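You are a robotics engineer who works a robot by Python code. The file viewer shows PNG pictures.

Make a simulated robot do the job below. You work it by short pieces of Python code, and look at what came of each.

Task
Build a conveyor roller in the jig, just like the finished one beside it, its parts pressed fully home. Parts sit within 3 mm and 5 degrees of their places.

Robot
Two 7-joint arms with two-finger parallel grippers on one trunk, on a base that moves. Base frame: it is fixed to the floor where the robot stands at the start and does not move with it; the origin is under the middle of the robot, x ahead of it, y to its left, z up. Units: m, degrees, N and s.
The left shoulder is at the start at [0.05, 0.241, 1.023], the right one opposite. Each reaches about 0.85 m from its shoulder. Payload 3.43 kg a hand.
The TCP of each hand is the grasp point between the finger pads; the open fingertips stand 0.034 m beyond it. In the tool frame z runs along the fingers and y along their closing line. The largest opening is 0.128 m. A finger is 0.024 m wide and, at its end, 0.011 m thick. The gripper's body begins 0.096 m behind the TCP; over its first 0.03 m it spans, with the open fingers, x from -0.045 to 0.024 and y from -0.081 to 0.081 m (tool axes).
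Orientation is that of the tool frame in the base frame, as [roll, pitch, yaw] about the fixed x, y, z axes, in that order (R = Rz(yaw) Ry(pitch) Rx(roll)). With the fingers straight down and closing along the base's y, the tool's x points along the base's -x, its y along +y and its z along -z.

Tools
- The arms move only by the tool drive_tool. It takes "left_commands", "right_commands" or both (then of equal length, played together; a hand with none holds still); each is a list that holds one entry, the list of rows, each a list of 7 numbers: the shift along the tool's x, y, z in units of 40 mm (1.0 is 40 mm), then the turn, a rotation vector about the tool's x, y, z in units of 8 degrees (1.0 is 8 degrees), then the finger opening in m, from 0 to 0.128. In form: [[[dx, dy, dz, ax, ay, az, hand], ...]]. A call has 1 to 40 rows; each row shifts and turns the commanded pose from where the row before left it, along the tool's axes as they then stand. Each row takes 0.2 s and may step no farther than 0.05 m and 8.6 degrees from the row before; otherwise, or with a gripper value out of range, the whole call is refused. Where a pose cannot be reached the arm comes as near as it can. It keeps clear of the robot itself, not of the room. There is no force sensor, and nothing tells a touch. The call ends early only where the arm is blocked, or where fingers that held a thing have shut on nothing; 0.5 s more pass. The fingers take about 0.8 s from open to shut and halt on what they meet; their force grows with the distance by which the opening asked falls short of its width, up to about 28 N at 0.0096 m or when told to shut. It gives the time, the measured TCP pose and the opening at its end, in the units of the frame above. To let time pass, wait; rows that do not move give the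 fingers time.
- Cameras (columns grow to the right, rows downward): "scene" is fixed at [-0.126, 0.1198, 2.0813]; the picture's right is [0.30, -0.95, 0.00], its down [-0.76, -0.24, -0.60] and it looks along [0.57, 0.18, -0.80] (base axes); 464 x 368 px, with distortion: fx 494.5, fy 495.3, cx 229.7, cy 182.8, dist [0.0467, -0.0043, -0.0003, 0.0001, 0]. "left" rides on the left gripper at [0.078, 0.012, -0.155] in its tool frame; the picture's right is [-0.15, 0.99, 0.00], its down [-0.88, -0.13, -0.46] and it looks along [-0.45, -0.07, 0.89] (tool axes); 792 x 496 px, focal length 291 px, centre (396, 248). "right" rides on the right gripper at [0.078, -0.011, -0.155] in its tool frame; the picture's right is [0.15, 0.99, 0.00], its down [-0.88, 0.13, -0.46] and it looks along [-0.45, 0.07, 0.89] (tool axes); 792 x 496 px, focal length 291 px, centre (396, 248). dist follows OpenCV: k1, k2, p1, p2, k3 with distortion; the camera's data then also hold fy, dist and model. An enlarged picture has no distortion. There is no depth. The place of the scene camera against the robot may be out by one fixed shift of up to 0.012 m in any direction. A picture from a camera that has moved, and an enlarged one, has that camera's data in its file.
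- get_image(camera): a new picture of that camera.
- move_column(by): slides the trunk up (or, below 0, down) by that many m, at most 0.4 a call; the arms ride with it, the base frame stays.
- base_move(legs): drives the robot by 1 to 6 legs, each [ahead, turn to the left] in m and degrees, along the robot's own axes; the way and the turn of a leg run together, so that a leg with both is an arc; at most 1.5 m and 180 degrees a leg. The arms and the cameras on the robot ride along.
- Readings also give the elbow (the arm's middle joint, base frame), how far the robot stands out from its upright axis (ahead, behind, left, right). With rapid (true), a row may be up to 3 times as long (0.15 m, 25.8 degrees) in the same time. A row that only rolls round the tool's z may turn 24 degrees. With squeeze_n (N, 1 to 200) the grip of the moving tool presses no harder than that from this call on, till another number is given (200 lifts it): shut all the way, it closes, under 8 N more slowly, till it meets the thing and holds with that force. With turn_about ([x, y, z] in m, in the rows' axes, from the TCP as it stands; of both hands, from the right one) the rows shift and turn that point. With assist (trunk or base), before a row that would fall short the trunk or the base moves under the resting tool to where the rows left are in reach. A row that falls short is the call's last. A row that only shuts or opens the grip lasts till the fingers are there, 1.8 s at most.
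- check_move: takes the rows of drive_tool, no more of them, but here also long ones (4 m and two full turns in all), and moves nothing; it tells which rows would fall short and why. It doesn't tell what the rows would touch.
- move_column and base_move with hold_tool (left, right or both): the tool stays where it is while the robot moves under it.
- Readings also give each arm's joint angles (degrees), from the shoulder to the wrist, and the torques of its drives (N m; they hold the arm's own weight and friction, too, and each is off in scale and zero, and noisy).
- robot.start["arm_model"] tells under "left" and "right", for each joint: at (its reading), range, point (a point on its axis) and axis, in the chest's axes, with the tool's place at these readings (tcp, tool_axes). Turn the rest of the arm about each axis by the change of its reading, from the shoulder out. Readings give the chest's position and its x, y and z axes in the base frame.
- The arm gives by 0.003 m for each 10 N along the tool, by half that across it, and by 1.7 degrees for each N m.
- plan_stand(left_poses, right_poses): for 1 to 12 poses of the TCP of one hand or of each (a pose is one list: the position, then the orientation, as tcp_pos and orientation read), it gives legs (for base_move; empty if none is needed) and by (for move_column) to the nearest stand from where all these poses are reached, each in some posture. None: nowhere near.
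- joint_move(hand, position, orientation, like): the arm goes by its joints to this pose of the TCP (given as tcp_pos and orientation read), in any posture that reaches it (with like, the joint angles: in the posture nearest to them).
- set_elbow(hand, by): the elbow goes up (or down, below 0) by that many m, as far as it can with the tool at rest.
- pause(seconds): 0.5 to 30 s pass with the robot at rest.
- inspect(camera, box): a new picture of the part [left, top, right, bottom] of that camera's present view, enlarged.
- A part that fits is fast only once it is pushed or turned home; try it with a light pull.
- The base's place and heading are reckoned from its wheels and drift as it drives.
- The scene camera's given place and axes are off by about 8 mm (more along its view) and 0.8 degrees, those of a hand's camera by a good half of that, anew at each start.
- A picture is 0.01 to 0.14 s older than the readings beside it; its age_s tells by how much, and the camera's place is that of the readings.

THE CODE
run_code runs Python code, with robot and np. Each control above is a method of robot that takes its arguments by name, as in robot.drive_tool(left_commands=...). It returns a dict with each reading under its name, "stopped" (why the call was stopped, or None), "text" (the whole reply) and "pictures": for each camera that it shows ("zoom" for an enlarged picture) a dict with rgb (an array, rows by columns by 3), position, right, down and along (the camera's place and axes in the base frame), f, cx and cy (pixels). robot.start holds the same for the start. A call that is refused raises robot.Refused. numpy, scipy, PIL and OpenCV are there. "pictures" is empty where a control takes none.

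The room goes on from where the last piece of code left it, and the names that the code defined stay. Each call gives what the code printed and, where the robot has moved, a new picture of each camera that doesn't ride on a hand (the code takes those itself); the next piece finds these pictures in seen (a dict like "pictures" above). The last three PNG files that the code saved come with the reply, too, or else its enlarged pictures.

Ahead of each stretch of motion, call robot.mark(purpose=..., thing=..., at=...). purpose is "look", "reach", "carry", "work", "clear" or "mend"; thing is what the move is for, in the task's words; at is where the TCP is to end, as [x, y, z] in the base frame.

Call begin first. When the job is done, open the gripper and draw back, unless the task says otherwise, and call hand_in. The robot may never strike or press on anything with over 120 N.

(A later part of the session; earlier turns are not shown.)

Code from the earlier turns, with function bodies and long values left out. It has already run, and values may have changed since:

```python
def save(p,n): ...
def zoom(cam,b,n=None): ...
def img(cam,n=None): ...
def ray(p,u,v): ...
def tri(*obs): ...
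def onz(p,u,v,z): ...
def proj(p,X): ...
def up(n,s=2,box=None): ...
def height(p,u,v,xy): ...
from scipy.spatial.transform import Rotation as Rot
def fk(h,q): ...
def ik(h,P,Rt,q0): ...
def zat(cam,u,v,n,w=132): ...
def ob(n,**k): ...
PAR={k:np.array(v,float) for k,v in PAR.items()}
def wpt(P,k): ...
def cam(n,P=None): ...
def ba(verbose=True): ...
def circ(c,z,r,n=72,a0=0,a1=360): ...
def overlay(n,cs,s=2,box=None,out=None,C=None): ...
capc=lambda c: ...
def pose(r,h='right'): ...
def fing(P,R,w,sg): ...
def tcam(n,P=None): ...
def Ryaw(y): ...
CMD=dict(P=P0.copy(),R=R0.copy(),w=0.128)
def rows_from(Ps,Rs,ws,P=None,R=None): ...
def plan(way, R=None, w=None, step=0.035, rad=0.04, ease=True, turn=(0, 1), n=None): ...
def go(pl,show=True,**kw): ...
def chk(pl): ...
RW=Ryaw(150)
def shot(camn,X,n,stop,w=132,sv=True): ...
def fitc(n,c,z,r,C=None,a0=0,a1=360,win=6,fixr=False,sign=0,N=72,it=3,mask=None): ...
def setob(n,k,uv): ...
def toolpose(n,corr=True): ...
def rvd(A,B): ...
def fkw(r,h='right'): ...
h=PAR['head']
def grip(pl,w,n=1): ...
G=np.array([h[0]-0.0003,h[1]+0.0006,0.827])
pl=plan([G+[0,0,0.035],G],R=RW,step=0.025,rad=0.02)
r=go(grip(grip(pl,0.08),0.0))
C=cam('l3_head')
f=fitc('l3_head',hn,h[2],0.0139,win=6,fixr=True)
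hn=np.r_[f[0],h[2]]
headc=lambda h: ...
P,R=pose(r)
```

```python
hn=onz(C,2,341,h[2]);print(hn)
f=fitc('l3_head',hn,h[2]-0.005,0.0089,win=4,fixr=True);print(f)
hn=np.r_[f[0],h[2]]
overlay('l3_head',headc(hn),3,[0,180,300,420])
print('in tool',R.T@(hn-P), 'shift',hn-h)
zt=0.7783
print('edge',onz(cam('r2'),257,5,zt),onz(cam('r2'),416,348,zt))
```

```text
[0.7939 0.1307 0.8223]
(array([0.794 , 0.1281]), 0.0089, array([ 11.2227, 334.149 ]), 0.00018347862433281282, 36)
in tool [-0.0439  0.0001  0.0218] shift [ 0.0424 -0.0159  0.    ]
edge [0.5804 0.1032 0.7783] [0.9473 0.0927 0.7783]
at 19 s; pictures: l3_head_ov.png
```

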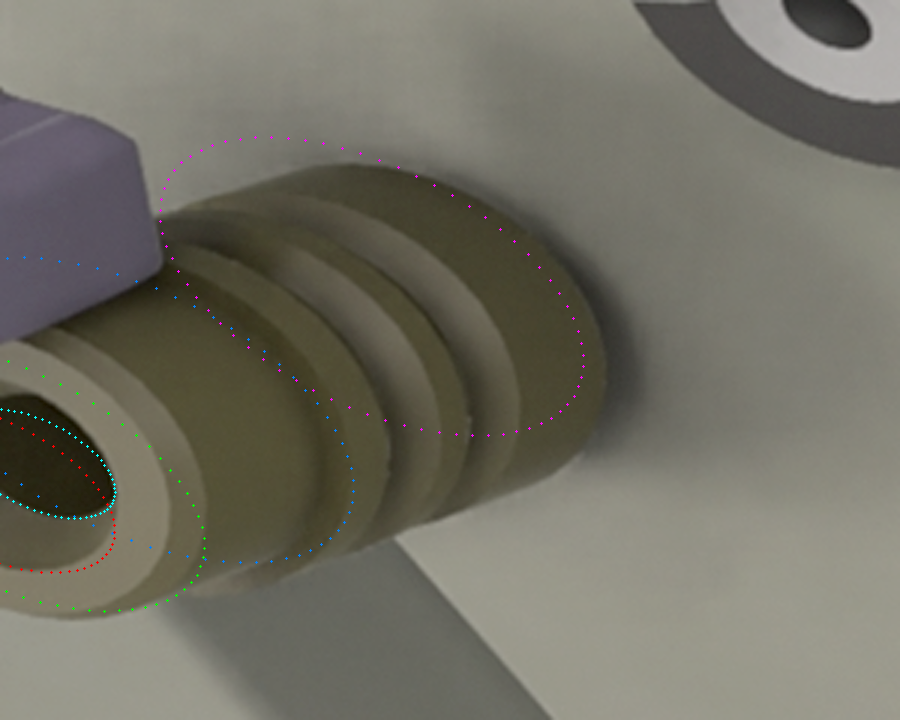

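```python
A=np.array([0.795,0.135,0.895])
robot.mark(purpose='mend',thing='drive head (olive end piece) of the roller',at=A.tolist())
c0=CMD['P']
Ps=[c0+[0.001,0.001,0.007],c0+[0.001,0.002,0.013],c0+[0.001,0.002,0.018],c0+[0.001,0.002,0.023],c0+[0.001,0.002,0.03],c0+[0.001,0.002,0.04],c0+[0.003,0.001,0.052],c0+[0.012,-0.001,0.063],c0+[0.026,-0.005,0.068],c0+[0.038,-0.008,0.068],A]
r=go((Ps,[RW]*len(Ps),[0]*6+[0.09]*5))
shot('right',None,'r4','R4');shot('right',np.r_[A[:2],0.81],'r4_head','R4',160);shot('right',PAR['cap'],'r4_cap','R4')
```

```text
stopped None t 21.2 cmd [0.795 0.135 0.895] meas-cmd mm [ 0.2  1.9 -1.1] rot [ 0.4  -0.11 -0.2 ] open 0.0903 
 q [97.3, 60.9, -111.2, 62.9, -79.6, 78.5, -149.6] tq [11.19, -0.64, 4.03, -0.95, -0.02, -0.02, 0.06] elbow [0.4982, 0.1556, 1.1895] chest [0.2832, 0.6565, 1.1737]
at 21 s; pictures: scene, r4.png, r4_head.png, r4_cap.png
```

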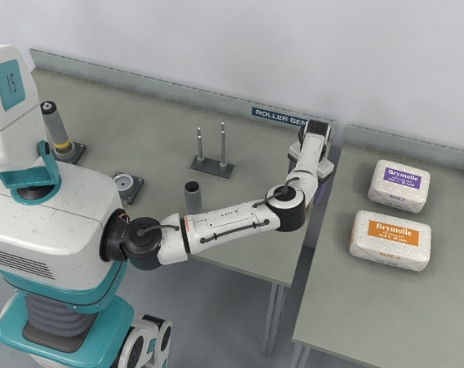

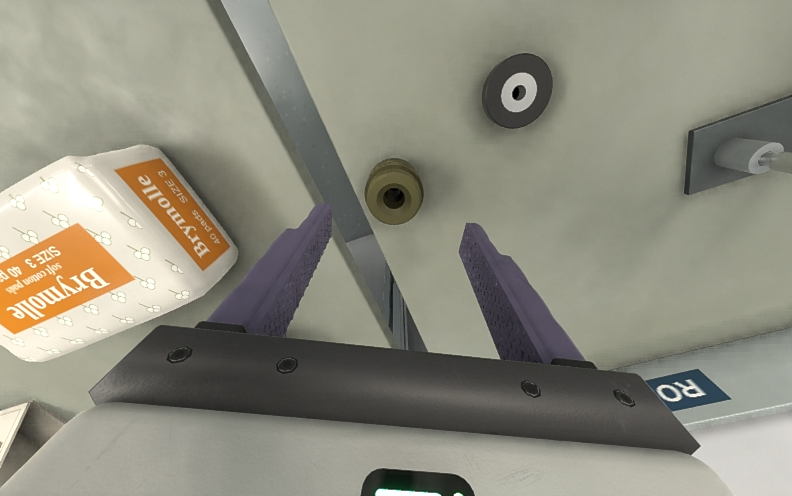

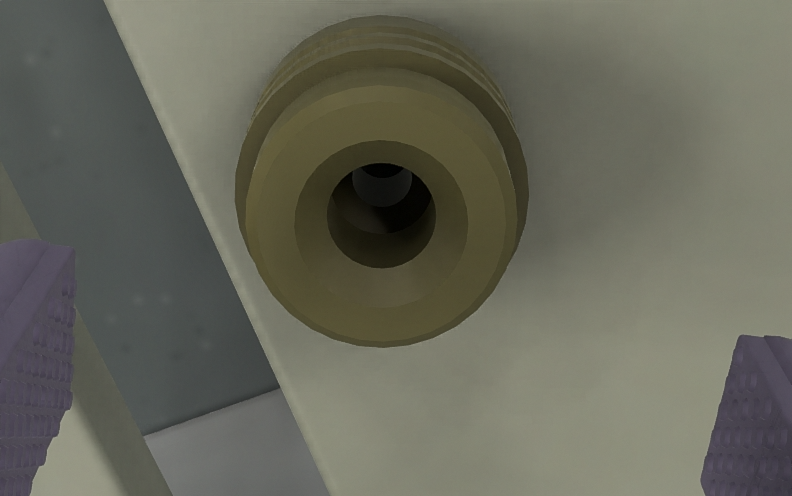

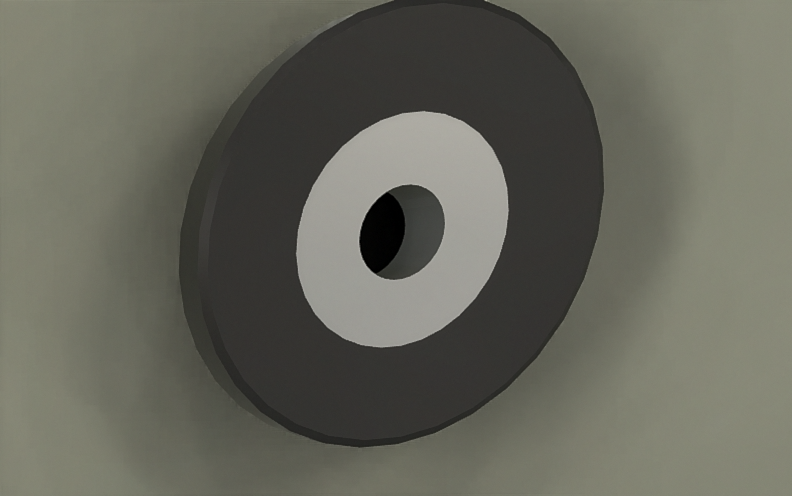

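```python
c=PAR['cap']
f=fitc('r4_cap',onz(cam('r4_cap'),402,232,c[2]),c[2],0.013,sign=-1);print(f,c);setob('r4_cap','cap',f[2])
f=fitc('r3_cap',onz(cam('r3_cap'),400,252,c[2]),c[2],0.013,sign=-1);print(f,c)
f=fitc('r4_head',onz(cam('r4_head'),381,225,h[2]),h[2],0.0139);print(f)
hn=np.r_[f[0],h[2]]
P,R=toolpose('r4');print(((P-CMD['P'])*1000).round(1),rvd(R,RW),'in tool',R.T@(hn-P))
P,R=fkw(r);print('fk',((P-CMD['P'])*1000).round(1),rvd(R,RW))
```

```text
(array([0.7516, 0.2515]), np.float64(0.01304259238727425), array([401.1824, 232.0676]), 1.8800116816607843e-05, 72) [0.7529 0.2508 0.7993]
(array([0.7533, 0.2509]), np.float64(0.013049488177845434), array([399.5337, 252.2034]), 8.50986253384152e-06, 72) [0.7529 0.2508 0.7993]
(array([0.7864, 0.1358]), np.float64(0.013988614973307016), array([380.7146, 225.756 ]), 2.0444167168826195e-05, 72)
[-0.4  0.5  1. ] [ 0.3949  0.0401 -0.1665] in tool [ 0.0069 -0.0042  0.0736]
fk [-0.6  1.7  0.5] [ 0.3392 -0.0211 -0.1679]
at 21 s; pictures: none, as the robot has not moved
```

```python
G=np.array([hn[0]+0.0004,hn[1]-0.0005,0.8275])
robot.mark(purpose='reach',thing='drive head (olive end piece) of the roller',at=G.tolist())
r=go(plan([G+[0,0,0.04],G],R=RW,step=0.025,rad=0.02))
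shot('right',None,'r5','R5');shot('right',hn,'r5_head','R5',180)
```

```text
stopped None t 22.6 cmd [0.7868 0.1353 0.8275] meas-cmd mm [-1.2  0.7  0.5] rot [ 0.35 -0.2  -0.2 ] open 0.0903 
 q [90.1, 60.0, -113.8, 61.9, -77.9, 69.2, -150.2] tq [10.44, 0.04, 4.24, -1.24, 0.11, -0.04, 0.0] elbow [0.5076, 0.1548, 1.1684] chest [0.2833, 0.6565, 1.1741]
at 23 s; pictures: scene, r5.png, r5_head.png
```

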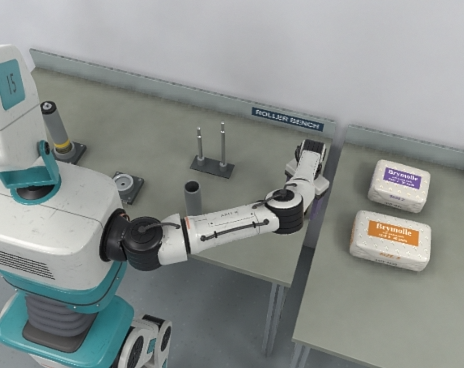

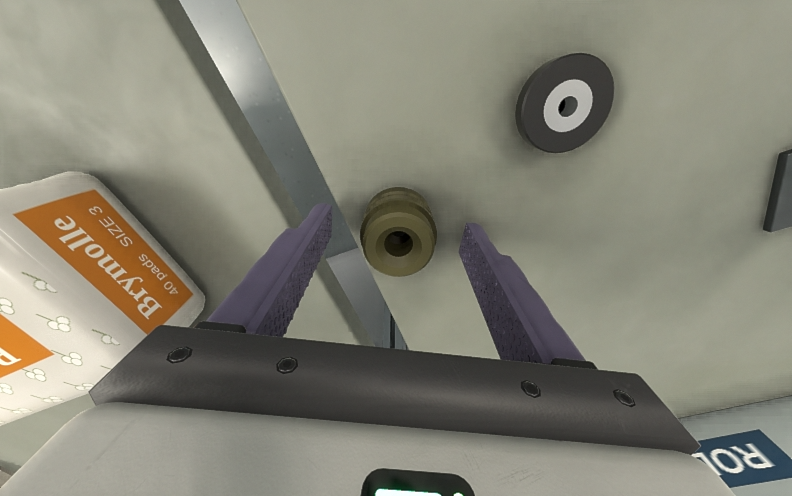

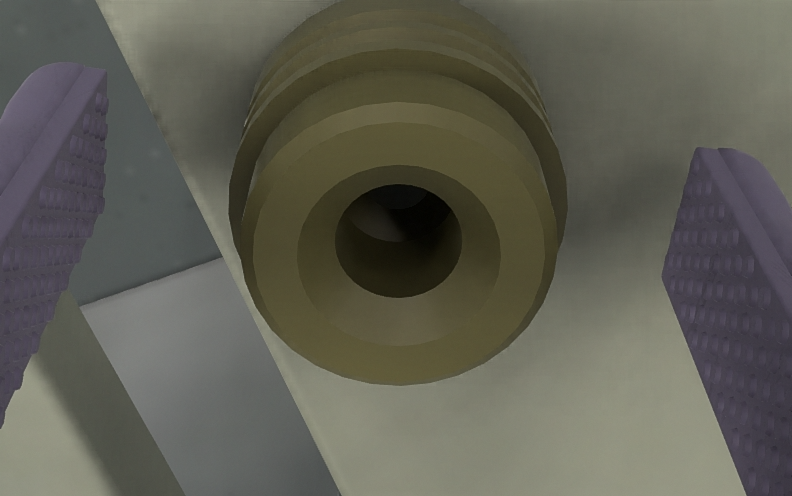

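```python
f=fitc('r5_head',onz(cam('r5_head'),399,255,h[2]),h[2],0.014);print(f)
P,R=toolpose('r5');print('in tool',R.T@(np.r_[f[0],h[2]]-P))
r=go(grip(None,0.035))
shot('right',hn-[0,0,0.012],'r6_head','R6',180)
f=fitc('r6_head',f[0],h[2],0.014,win=10);print(f)
P,R=toolpose('r6_head');print('in tool',R.T@(np.r_[f[0],h[2]]-P))
```

```text
(array([0.7879, 0.1353]), np.float64(0.014072997503160024), array([398.497 , 258.3126]), 2.4536196624997016e-05, 72)
in tool [-0.0005  0.0004  0.0069]
stopped None t 23.9 cmd [0.7868 0.1353 0.8275] meas-cmd mm [-1.   0.9  0.6] rot [ 0.35 -0.2  -0.2 ] open 0.0497 
 q [90.1, 60.0, -113.8, 61.9, -78.0, 69.1, -150.2] tq [10.83, 0.14, 3.74, -1.53, 0.01, 0.08, 0.04] elbow [0.5076, 0.1548, 1.1684] chest [0.2833, 0.6565, 1.1741]
(array([0.788 , 0.1354]), np.float64(0.014074190124800627), array([397.3846, 293.2881]), 2.146994146025316e-05, 72)
in tool [-0.0005  0.0002  0.0069]
at 24 s; pictures: scene, r6_head.png
```

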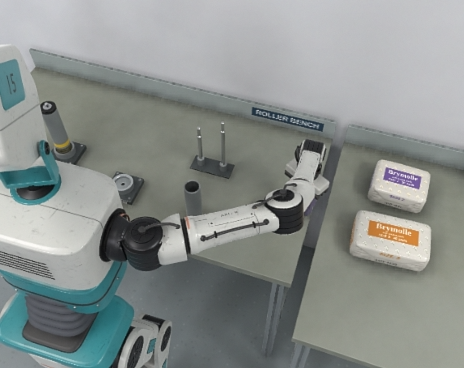

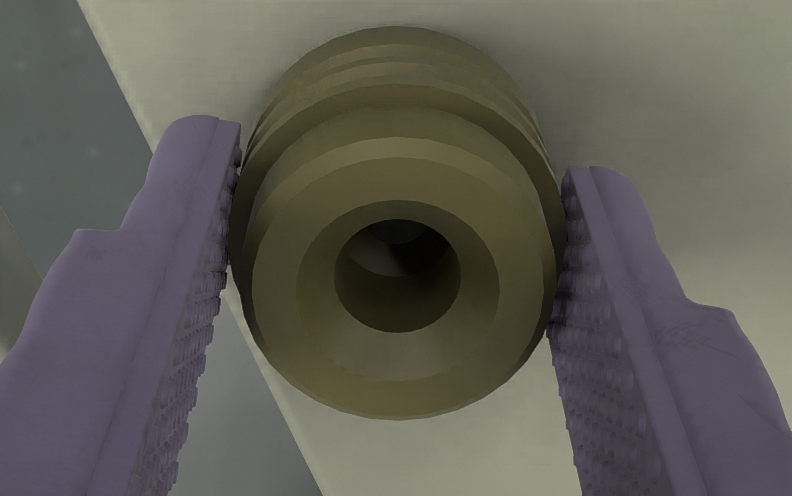

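```python
J=PAR['J'].copy()
A=np.array([J[0],J[1],0.882])
robot.mark(purpose='carry',thing='drive head into the jig',at=[float(J[0]),float(J[1]),0.858])
c0=CMD['P']
pl=plan([c0+[0,0,0.10],[0.755,0.33,1.045],[0.715,0.58,1.045],[A[0],A[1],0.97],A],step=0.045,rad=0.08)
print(len(pl[0]));chk(pl)
r=go(pl)
shot('right',None,'r7','R7');shot('right',np.r_[J[:2],0.815],'r7_jig','R7',240);shot('left',np.r_[J[:2],0.83],'l7_jig','L7')
```

```text
20
every row is in reach
stopped None t 28.3 cmd [0.6971 0.7008 0.882 ] meas-cmd mm [-0.5  0.4  2.2] rot [ 0.35 -0.2  -0.2 ] open 0.0497 
 q [100.1, 2.1, -111.3, 88.5, -78.8, 69.4, -67.4] tq [11.89, 1.79, 4.86, -0.98, -0.02, -0.02, 0.05] elbow [0.6381, 0.4249, 1.2187] chest [0.2833, 0.6573, 1.1716]
at 28 s; pictures: scene, r7.png, r7_jig.png, l7_jig.png
```

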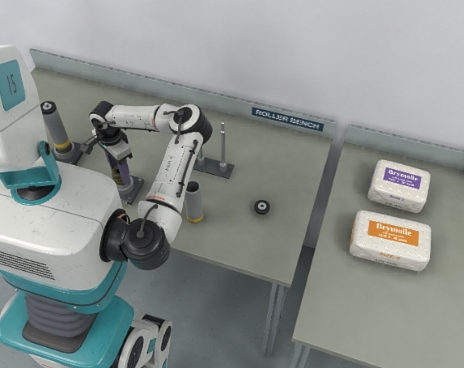

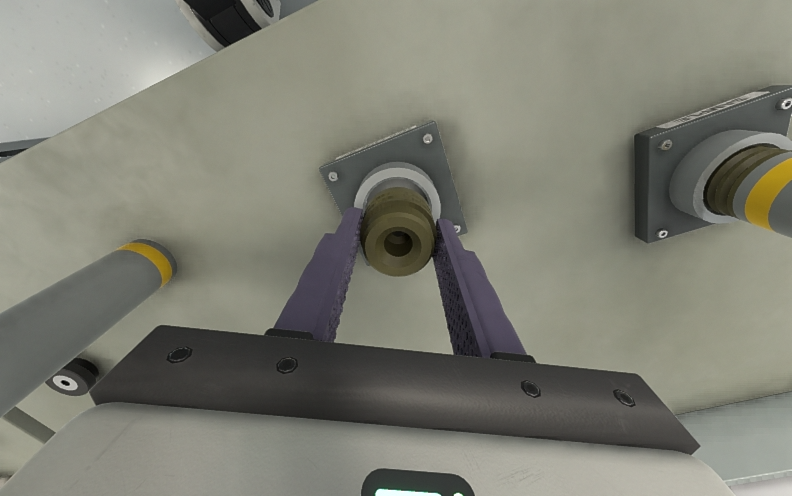

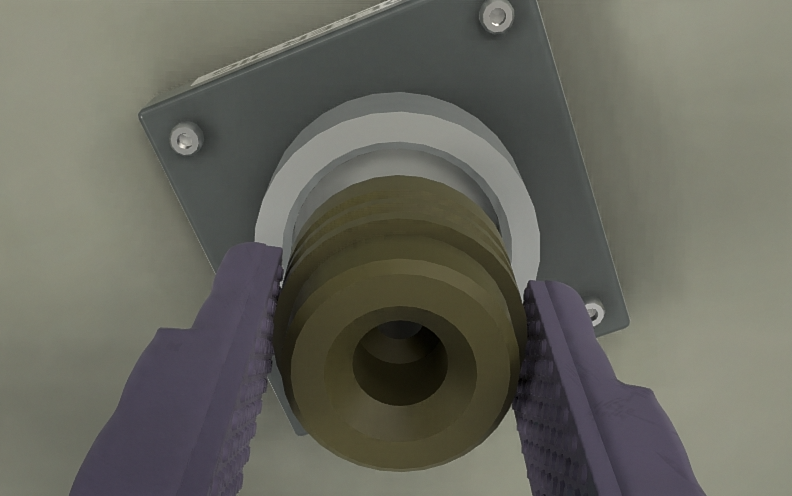

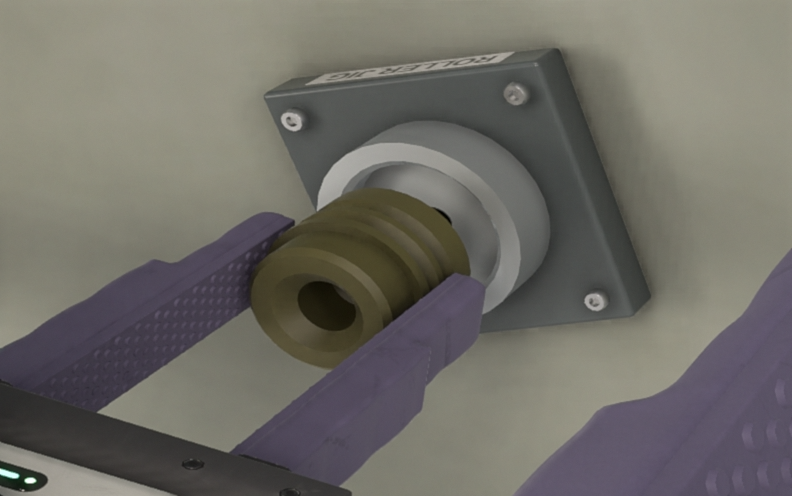

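```python
def screws(n,pre,which=('fm','fp','bm','bp'),seed=None,show=True):
    # screw heads: fit the rim of the top face
    for k in which:
        X=wpt(PAR,pre+k);u,v=proj(cam(n),X)
        if seed and k in seed: X=onz(cam(n),*seed[k],X[2])
        try: f=fitc(n,X,X[2],0.0018,win=3,N=36,fixr=False)
        except Exception as e: print('fail',n,k);continue
        if show: print(n,pre+k,'pred',np.round([u,v],1),'fit',f[2].round(1),'r',round(f[1],4))
ob('r7_jig',jfm=(184.5,141),jfp=(497,17.5),jbp=(591,314.5))
ob('l7_jig',jfm=(292,121),jfp=(514.5,94.5),jbp=(595,301))
shot('right',np.r_[PAR['S'][:2],0.80],'r7_sample','R7',260)
shot('left',np.r_[PAR['S'][:2],0.93],'l7_sample','L7',170)
print(proj(cam('r7_sample'),[wpt(PAR,k) for k in ('sfm','sfp','sbm')]),proj(cam('l7_sample'),[wpt(PAR,k) for k in ('sfm','sfp','sbp','scap','stip')]))
PAR['h7']=np.array([J[0],J[1],0.877])
f=fitc('r7_jig',onz(cam('r7_jig'),400,375,0.877),0.877,0.014);print(f);setob('r7_jig','h7',f[2])
f=fitc('l7_jig',onz(cam('l7_jig'),316,310,0.877),0.877,0.014,win=4);print(f);setob('l7_jig','h7',f[2])
ba(False);print(PAR['J'],PAR['h7'],PAR['zh'],PAR['right'])
P,R=toolpose('r7');print(((P-CMD['P'])*1000).round(1),rvd(R,RW),'in tool',R.T@(PAR['h7']-P))
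overlay('l7_jig',headc(PAR['h7']),3,[200,100,580,400])
```

```text
[[411.596  155.5166]
 [780.2623  28.0622]
 [399.5607 427.1377]] [[345.3788  32.0233]
 [516.8487  12.54  ]
 [546.1714 164.3008]
 [352.9433 372.9013]
 [345.1713 395.1502]]
(array([0.6996, 0.7005]), np.float64(0.014058138037367121), array([399.9306, 376.1526]), 3.068701137902072e-05, 72)
(array([0.6986, 0.7014]), np.float64(0.013932311757398372), array([317.2074, 312.8545]), 3.72566984350349e-05, 66)
rms 0.37091990851357604
[ 0.6979  0.7008 -0.0287] [0.6983 0.701  0.8794] [0.8078] [ 0.0004 -0.0038  0.0031 -0.005  -0.0099  0.0091]
[ 1.8 -0.1  1.9] [ 0.2855 -0.0793 -0.2191] in tool [ 0.0007 -0.      0.0045]
at 28 s; pictures: r7_sample.png, l7_sample.png, l7_jig_ov.png
```

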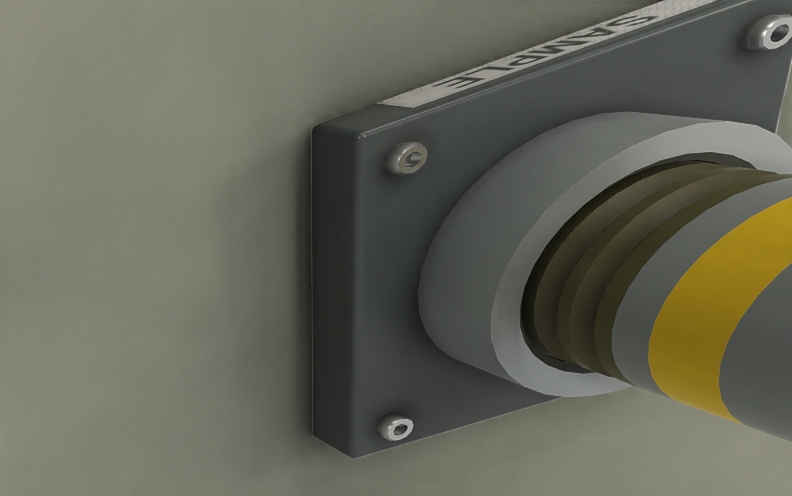

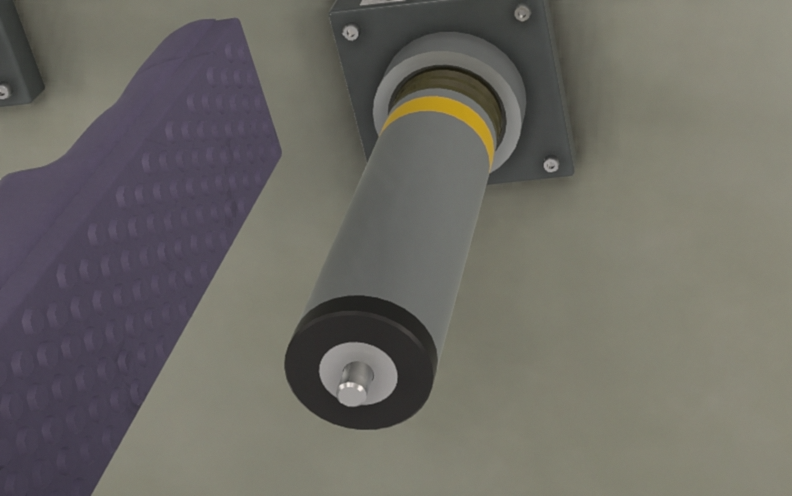

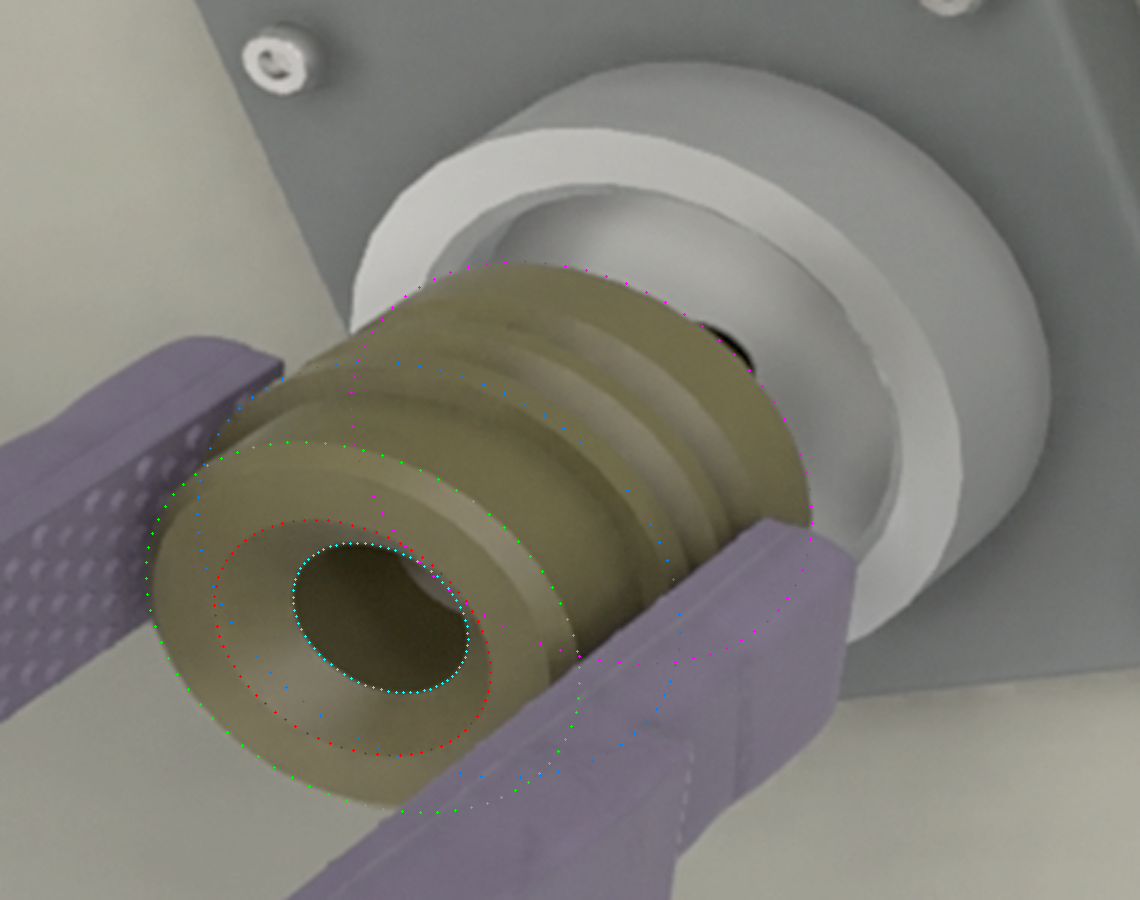

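```python
ob('r7_sample',sfm=(412,158),sfp=(778,33),sbm=(400,430))
ob('l7_sample',sfm=(350,33.5),sfp=(521.5,13.5),sbp=(550.5,165),scap=(358.3,373.5),stip=(351,395.5))
ba(False);print(PAR['J'],PAR['h7'],PAR['zh'],PAR['right'],PAR['zs'])
J=PAR['J'].copy();d=J[:2]-PAR['h7'][:2];dz=PAR['h7'][2]-PAR['zh'][0]-0.044;print(d,dz)
c0=CMD['P'];b=c0+np.r_[d,0]
robot.mark(purpose='carry',thing='drive head into the jig',at=(b-[0,0,dz]).tolist())
zs=[0.005,0.012,0.018,0.022,0.026,dz+0.002,dz+0.004,dz+0.004]
r=go(([b-[0,0,z] for z in zs],[RW]*len(zs),[CMD['w']]*len(zs)))
shot('right',np.r_[J[:2],0.815],'r8_jig','R8',260);shot('left',np.r_[J[:2],0.83],'l8_jig','L8')
print(proj(cam('r8_jig'),[wpt(PAR,k) for k in ('jfm','jfp','jbp')]),proj(cam('l8_jig'),[wpt(PAR,k) for k in ('jfm','jfp','jbp')]))
```

```text
rms 0.39590327413646426
[ 0.6978  0.7009 -0.0285] [0.6982 0.701  0.8794] [0.8079] [ 0.0003 -0.0036  0.0031 -0.0042 -0.0094  0.0094] [1.008  1.0197]
[-0.0004 -0.0001] 0.027503318417628694
stopped None t 29.9 cmd [0.6967 0.7006 0.8505] meas-cmd mm [0.7 1.2 8. ] rot [ 0.35 -0.2  -0.2 ] open 0.0497 
 q [97.3, 1.3, -113.1, 87.2, -81.0, 67.4, -67.2] tq [8.88, -0.05, 2.75, -1.23, -0.14, -0.38, 0.07] elbow [0.6418, 0.4287, 1.2036] chest [0.2822, 0.6566, 1.1733]
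[[178.4667 135.1934]
 [498.7038  10.67  ]
 [590.2011 308.4013]] [[285.6218 118.2159]
 [508.116   92.4666]
 [588.2182 298.8875]]
at 30 s; pictures: scene, r8_jig.png, l8_jig.png
```

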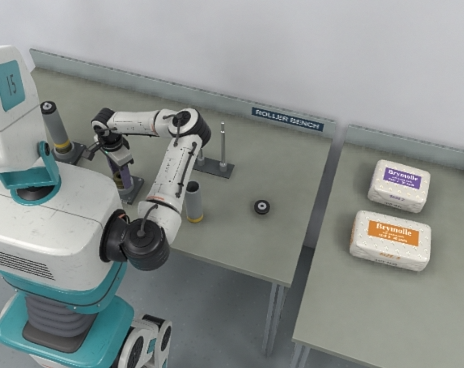

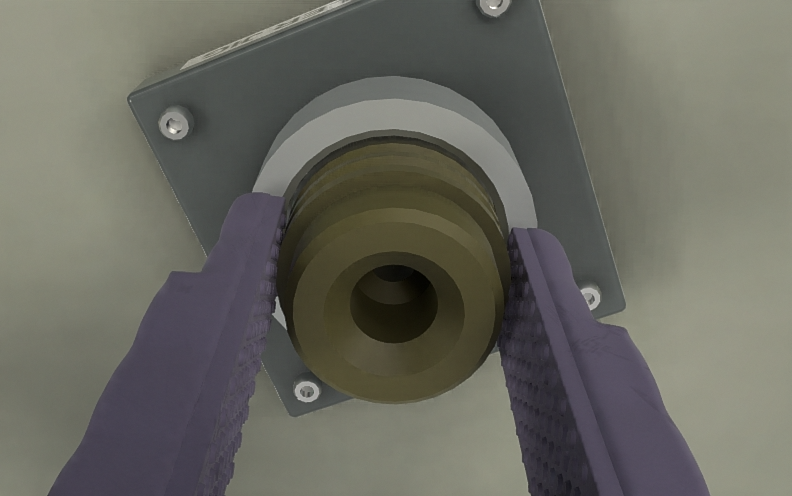

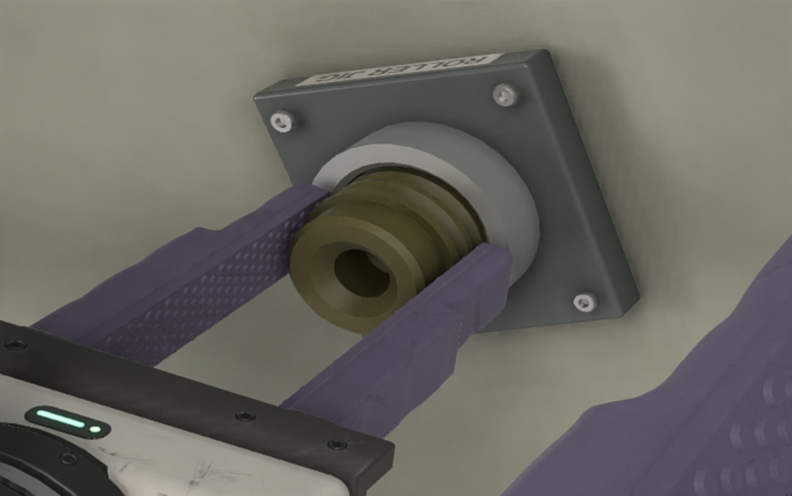

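```python
ob('r8_jig',jfm=(173.5,125.5),jbm=(306.5,392),jbp=(587,297.5))
ob('l8_jig',jfm=(280.5,122.5),jfp=(503.5,95.5),jbp=(583.5,302.5))
PAR['h8']=np.array([J[0],J[1],0.852])
f=fitc('r8_jig',onz(cam('r8_jig'),394,314,0.852),0.852,0.014);print(f);setob('r8_jig','h8',f[2])
f=fitc('l8_jig',onz(cam('l8_jig'),353,278,0.852),0.852,0.014,win=4);print(f);setob('l8_jig','h8',f[2])
ba(False);print(PAR['J'],PAR['h8'],PAR['zh'],PAR['scr'],PAR['vR8'],PAR['vL8'])
P,R=toolpose('r8_jig');print(((P-CMD['P'])*1000).round(1),rvd(R,RW),'in tool',R.T@(PAR['h8']-P))
S=PAR['S'];zf=PAR['zh'][0]
overlay('r7_sample',[(S,zf+0.010,0.034),(S,zf+0.028,0.025),(S,zf+0.036,0.025),(S,zf+0.050,0.025)],2,[400,80,792,460])
```

```text
(array([0.6963, 0.7009]), np.float64(0.013979809994906363), array([393.5563, 315.9464]), 2.3994584470915514e-05, 72)
(array([0.7   , 0.6976]), np.float64(0.013974029577375542), array([352.6468, 279.4412]), 3.8669648627615884e-05, 68)
rms 0.4188496943006526
[ 0.6968  0.7009 -0.026 ] [0.6972 0.7011 0.8533] [0.8076] [0.04   0.7999] [ 0.0004  0.001   0.0001 -0.0015  0.0007  0.0006] [ 0.0001 -0.0001  0.0001  0.0008  0.001   0.0006]
[0.9 0.2 7.8] [ 0.2655 -0.2025 -0.1395] in tool [0.0004 0.     0.005 ]
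at 30 s; pictures: r7_sample_ov.png
```

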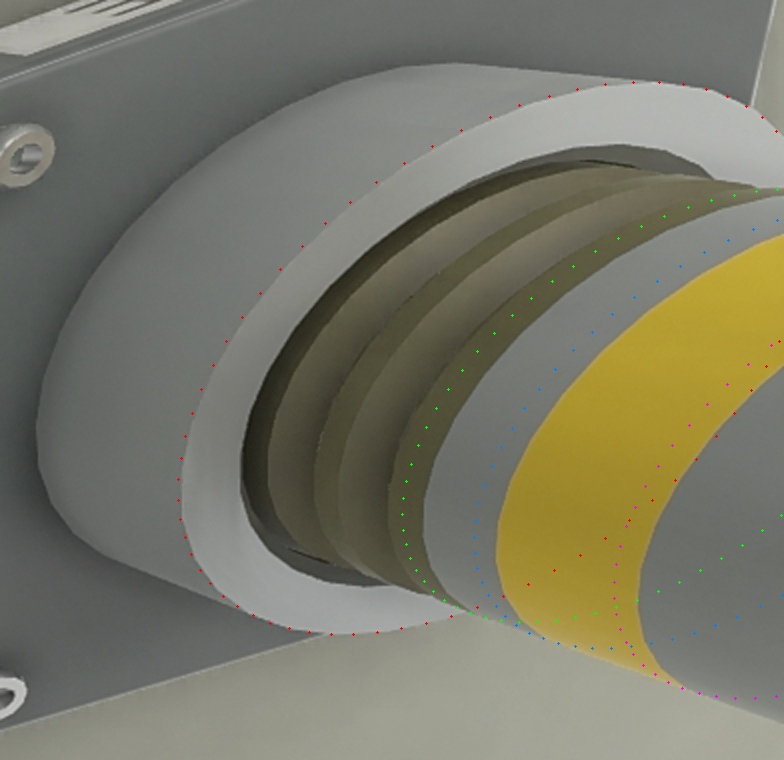

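```python
L=PAR['L'].copy();print(L)
c0=CMD['P']
robot.mark(purpose='clear',thing='drive head in the jig',at=(c0+[0,0,0.004]).tolist())
go(([c0+[0,0,0.004]]*2,[RW]*2,[CMD['w'],0.066]))
A=np.array([L[0],L[1],1.06])
robot.mark(purpose='reach',thing='long shaft of the roller',at=[float(L[0]),float(L[1]),0.955])
c0=CMD['P']
pl=plan([c0+[0,0,0.12],[0.80,0.52,1.085],A],step=0.045,rad=0.08);print(len(pl[0]));chk(pl)
r=go(pl)
shot('right',None,'r9','R9');shot('right',L-[0,-0.02,0.09],'r9_shaft','R9',240);shot('left',np.r_[J[:2],0.83],'l9_jig','L9')
print(proj(cam('r9_shaft'),[wpt(PAR,k) for k in ('ltip','htip','lhold','hhold')]))
```

```text
[0.8695 0.4165 1.0071]
stopped None t 30.6 cmd [0.6967 0.7006 0.8545] meas-cmd mm [1.9 2.2 1.2] rot [ 0.35 -0.2  -0.2 ] open 0.0662 
 q [97.2, 1.1, -113.2, 87.2, -81.1, 67.3, -67.0] tq [12.23, 1.63, 4.71, -0.74, 0.21, 0.12, 0.0] elbow [0.6439, 0.4282, 1.2019] chest [0.2837, 0.6573, 1.1725]
13
every row is in reach
stopped None t 33.7 cmd [0.8695 0.4165 1.06  ] meas-cmd mm [0.8 0.2 1.1] rot [ 0.19  0.12 -0.1 ] open 0.0662 
 q [110.1, 28.1, -104.6, 59.0, -72.3, 94.9, -120.5] tq [14.05, -0.43, 3.64, -1.53, -0.03, -0.03, 0.03] elbow [0.6001, 0.2885, 1.2654] chest [0.2835, 0.6572, 1.1727]
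[[337.7959 380.2796]
 [624.6623 208.0289]
 [335.8576 204.7175]
 [525.2762 131.6701]]
at 34 s; pictures: scene, r9.png, r9_shaft.png, l9_jig.png
```

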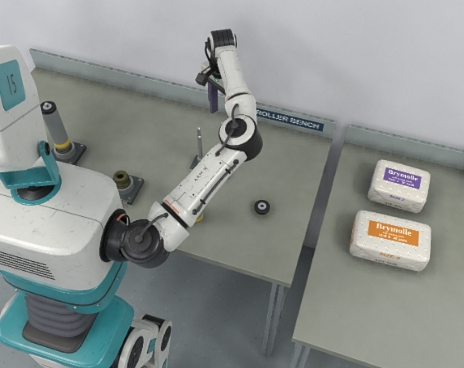

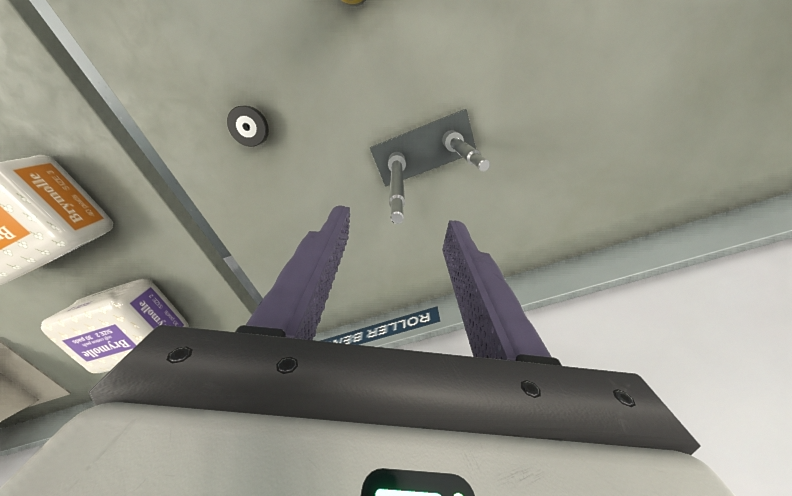

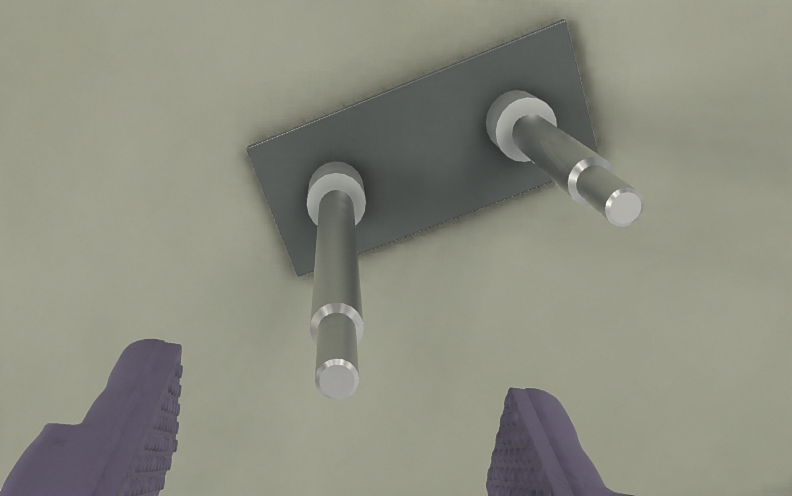

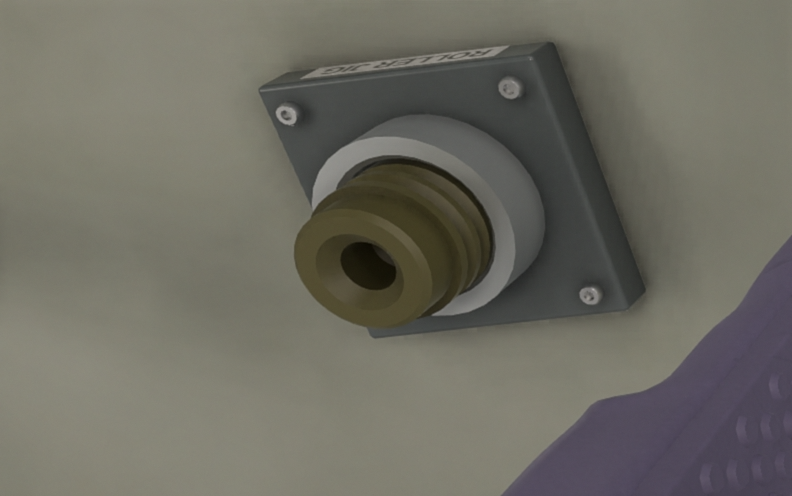

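```python
ob('r9_shaft',ltip=(337,381),htip=(624.5,208.5),lhold=(336.3,202.5),hhold=(526,129.5))
shot('right',PAR['cap'],'r9_cap','R9');c=PAR['cap']
f=fitc('r9_cap',c,c[2],0.013,sign=-1,win=12);print(f,c);setob('r9_cap','cap',f[2])
ba(False);L=PAR['L'].copy();print(L,PAR['right'])
P,R=toolpose('r9');print(((P-CMD['P'])*1000).round(1),rvd(R,RW),'in tool',R.T@(L-P))
G=np.r_[(CMD['P']+L-P)[:2],0.955];print(G)
robot.mark(purpose='reach',thing='long shaft of the roller',at=G.tolist())
r=go(plan([G],w=0.045,step=0.03))
shot('right',None,'r10','R10');shot('right',L-[0,0,0.065],'r10_shaft','R10',300);shot('left',L-[0,0,0.08],'l10_shaft','L10',200)
```

```text
(array([0.7516, 0.2516]), np.float64(0.013001114883268959), array([397.4835, 243.7925]), 2.612306618704225e-05, 72) [0.7523 0.2512 0.7994]
rms 0.4236410702324505
[0.8696 0.4163 1.0073] [ 0.0002 -0.0039  0.0031 -0.0059 -0.0089  0.0078]
[ 0.6 -0.   0.9] [ 0.2212  0.0469 -0.0902] in tool [ 0.0001 -0.0006  0.0536]
[0.869  0.4163 0.955 ]
stopped None t 35.3 cmd [0.869  0.4163 0.955 ] meas-cmd mm [-0.   1.  -0.1] rot [ 0.14  0.04 -0.1 ] open 0.0455 
 q [101.5, 30.6, -108.2, 65.1, -75.7, 83.2, -117.8] tq [13.51, 0.28, 4.27, -1.26, 0.02, -0.02, 0.06] elbow [0.6036, 0.2749, 1.221] chest [0.2835, 0.6572, 1.1728]
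at 35 s; pictures: scene, r10.png, r10_shaft.png, l10_shaft.png
```

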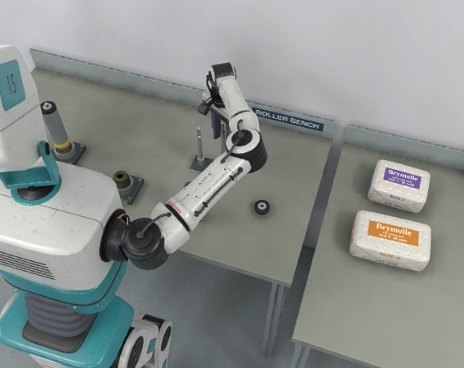

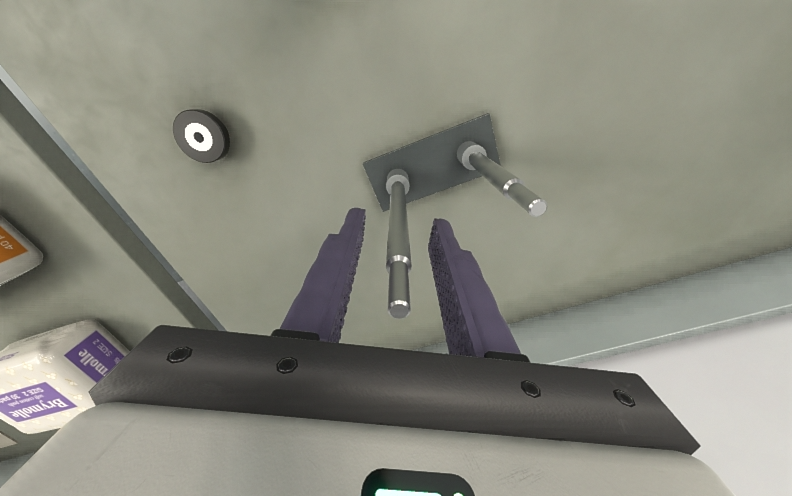

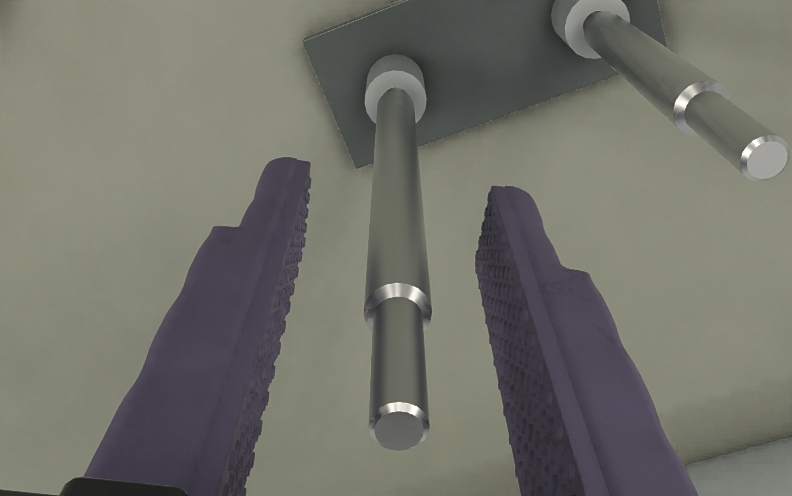

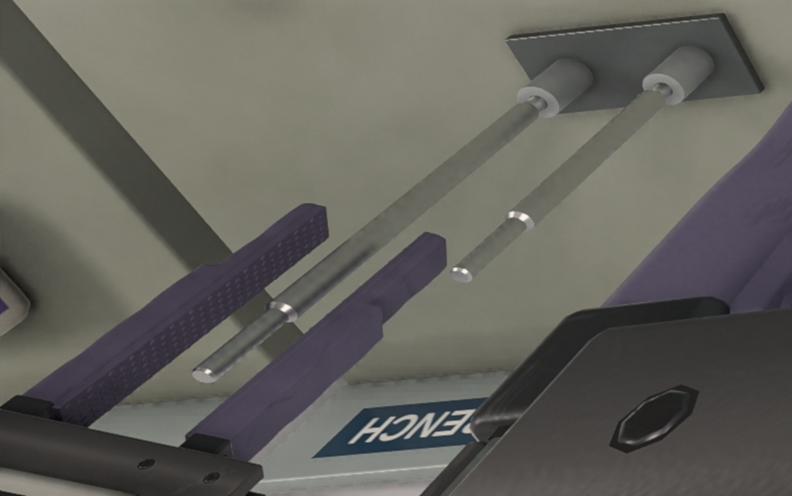

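```python
ob('r10_shaft',ltip=(399,431),htip=(767,160.5),lhold=(395.7,100))
ob('l10_shaft',ltip=(204.5,377),htip=(461,275.5),lhold=(538.5,102.5),hhold=(663,89.5))
r=go(grip(None,0.0))
assert 0.009<r['right_opening']<0.017
robot.mark(purpose='carry',thing='long shaft into the drive head',at=[float(J[0]),float(J[1]),0.967])
J=PAR['J'].copy();c0=CMD['P'];A=np.array([J[0]-0.0005,J[1]-0.0003,1.038])
pl=plan([c0+[0,0,0.11],[0.77,0.52,1.075],[A[0],A[1],1.075],A],step=0.04,rad=[0.055,0.08,0.03]);print(len(pl[0]));chk(pl)
r=go(pl)
shot('right',np.r_[J[:2],0.95],'r11_all','R11',300);shot('right',np.r_[J[:2],0.83],'r11_jig','R11',160);shot('left',np.r_[J[:2],0.85],'l11_jig','L11')
print(proj(cam('r11_jig'),[wpt(PAR,k) for k in ('jfm','jfp','jbp','jbm')]),proj(cam('l11_jig'),[wpt(PAR,k) for k in ('jfm','jfp','jbp')]))
```

```text
stopped None t 36.2 cmd [0.869  0.4163 0.955 ] meas-cmd mm [ 0.3 -0.1  1.4] rot [ 0.04 -0.14 -0.1 ] open 0.0138 
 q [101.5, 30.4, -108.2, 65.1, -75.8, 83.2, -117.7] tq [13.97, -0.17, 4.5, -1.53, 0.28, 0.04, 0.0] elbow [0.606, 0.2756, 1.221] chest [0.2836, 0.6572, 1.1728]
14
every row is in reach
stopped None t 39.4 cmd [0.6965 0.7006 1.038 ] meas-cmd mm [1.2 0.3 0.7] rot [ 0.09 -0.05 -0.1 ] open 0.0137 
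 q [114.6, 4.2, -100.7, 86.0, -64.8, 83.6, -71.9] tq [12.61, 3.6, 4.94, -2.97, 0.22, -0.03, 0.0] elbow [0.6175, 0.4083, 1.2993] chest [0.2839, 0.6574, 1.1731]
[[196.0443 129.3278]
 [489.4449   9.4729]
 [585.4526 307.3325]
 [313.6967 407.2653]] [[319.195   94.1242]
 [542.0977  67.6346]
 [622.9975 274.3156]]
at 39 s; pictures: scene, r11_all.png, r11_jig.png, l11_jig.png
```

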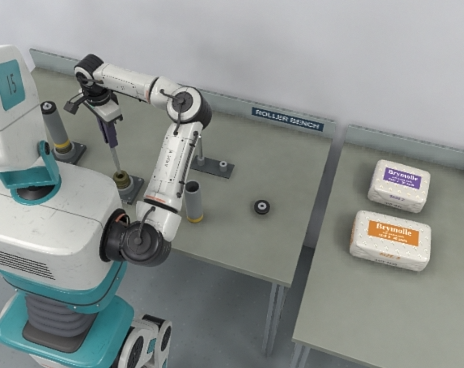

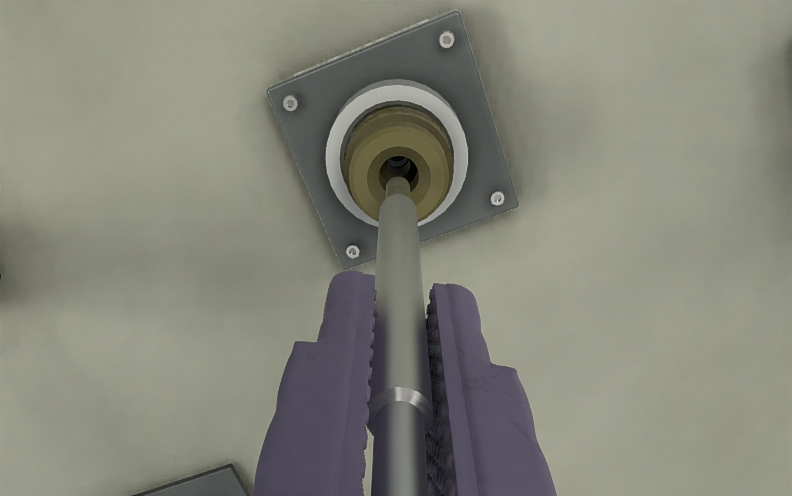

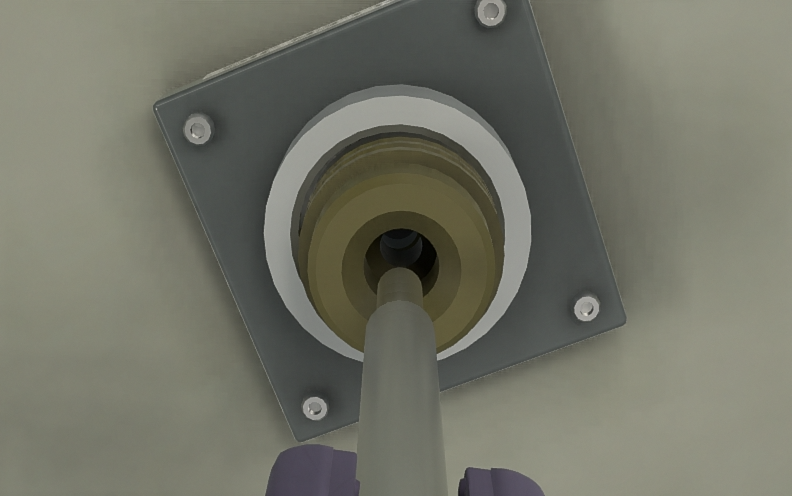

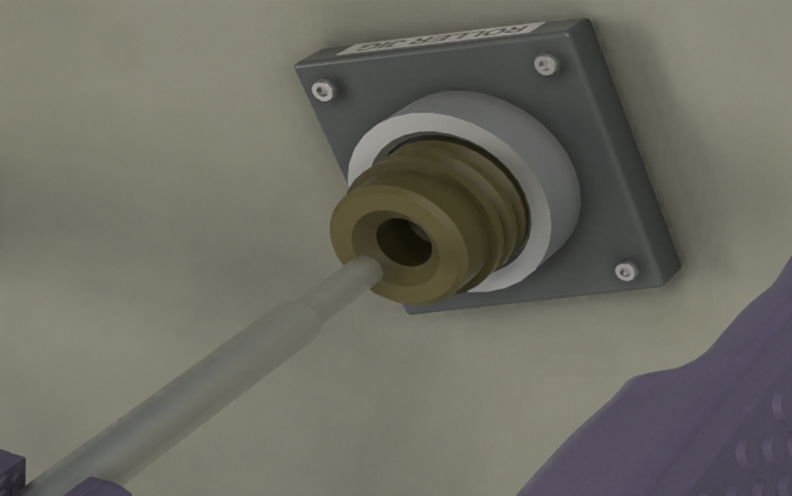

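```python
ob('r11_jig',jfm=(197.5,130.5),jfp=(491,11.5),jbp=(586.5,309),jbm=(314.7,409))
ob('l11_jig',jfm=(322,91),jfp=(544.7,65),jbp=(625,272))
PAR['h11']=PAR['h8'].copy()
f=fitc('r11_jig',PAR['h8'],0.8535,0.014);print(f);setob('r11_jig','h11',f[2])
f=fitc('l11_jig',onz(cam('l11_jig'),395,248,0.8535),0.8535,0.014,win=4);print(f);setob('l11_jig','h11',f[2])
PAR['t11']=np.r_[J[:2],0.868]
ob('r11_jig',t11=(400.2,290));ob('l11_jig',t11=(366,270))
ba(False);print(PAR['J'],PAR['h11'],PAR['t11'],PAR['right'],PAR['L'])
P,R=toolpose('r11_jig');print(((P-CMD['P'])*1000).round(1),rvd(R,RW),'in tool',R.T@(PAR['t11']-P))
t=PAR['t11']
shot('right',t+[0,0,0.2],'r11_top','R11',160)
shot('scene',t+[0,0,0.03],'s11','S',77)
shc=lambda t,z0:[(t,z0+0.001,0.005,36),(t,z0+0.038,0.007,36),(t,z0+0.1,0.007,36),(t,z0+0.186,0.007,36),(t,z0+0.223,0.005,36)]
overlay('r11_top',shc(t,t[2]-0.001),1);overlay('s11',shc(t,t[2]-0.001)+headc(PAR['h11'])[:2],3,[130,60,330,340]);overlay('l11_jig',shc(t,t[2]-0.001),2,[0,150,500,496])
```

```text
(array([0.6979, 0.7017]), np.float64(0.013908123117784367), array([401.0285, 271.4252]), 3.6845163458846045e-05, 71)
(array([0.6965, 0.703 ]), np.float64(0.013855928716427764), array([395.3332, 248.3697]), 1.1891242653263787e-05, 63)
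rms 0.39917047088222096
[ 0.6973  0.7009 -0.0269] [0.6978 0.7016 0.8534] [0.6979 0.7013 0.8696] [ 0.0003 -0.004   0.0031 -0.0064 -0.0091  0.008 ] [0.8698 0.4162 1.0077]
[1.3 0.6 1.3] [ 0.0755  0.094  -0.1631] in tool [-0.0003  0.0001  0.1697]
at 39 s; pictures: r11_top_ov.png, s11_ov.png, l11_jig_ov.png
```

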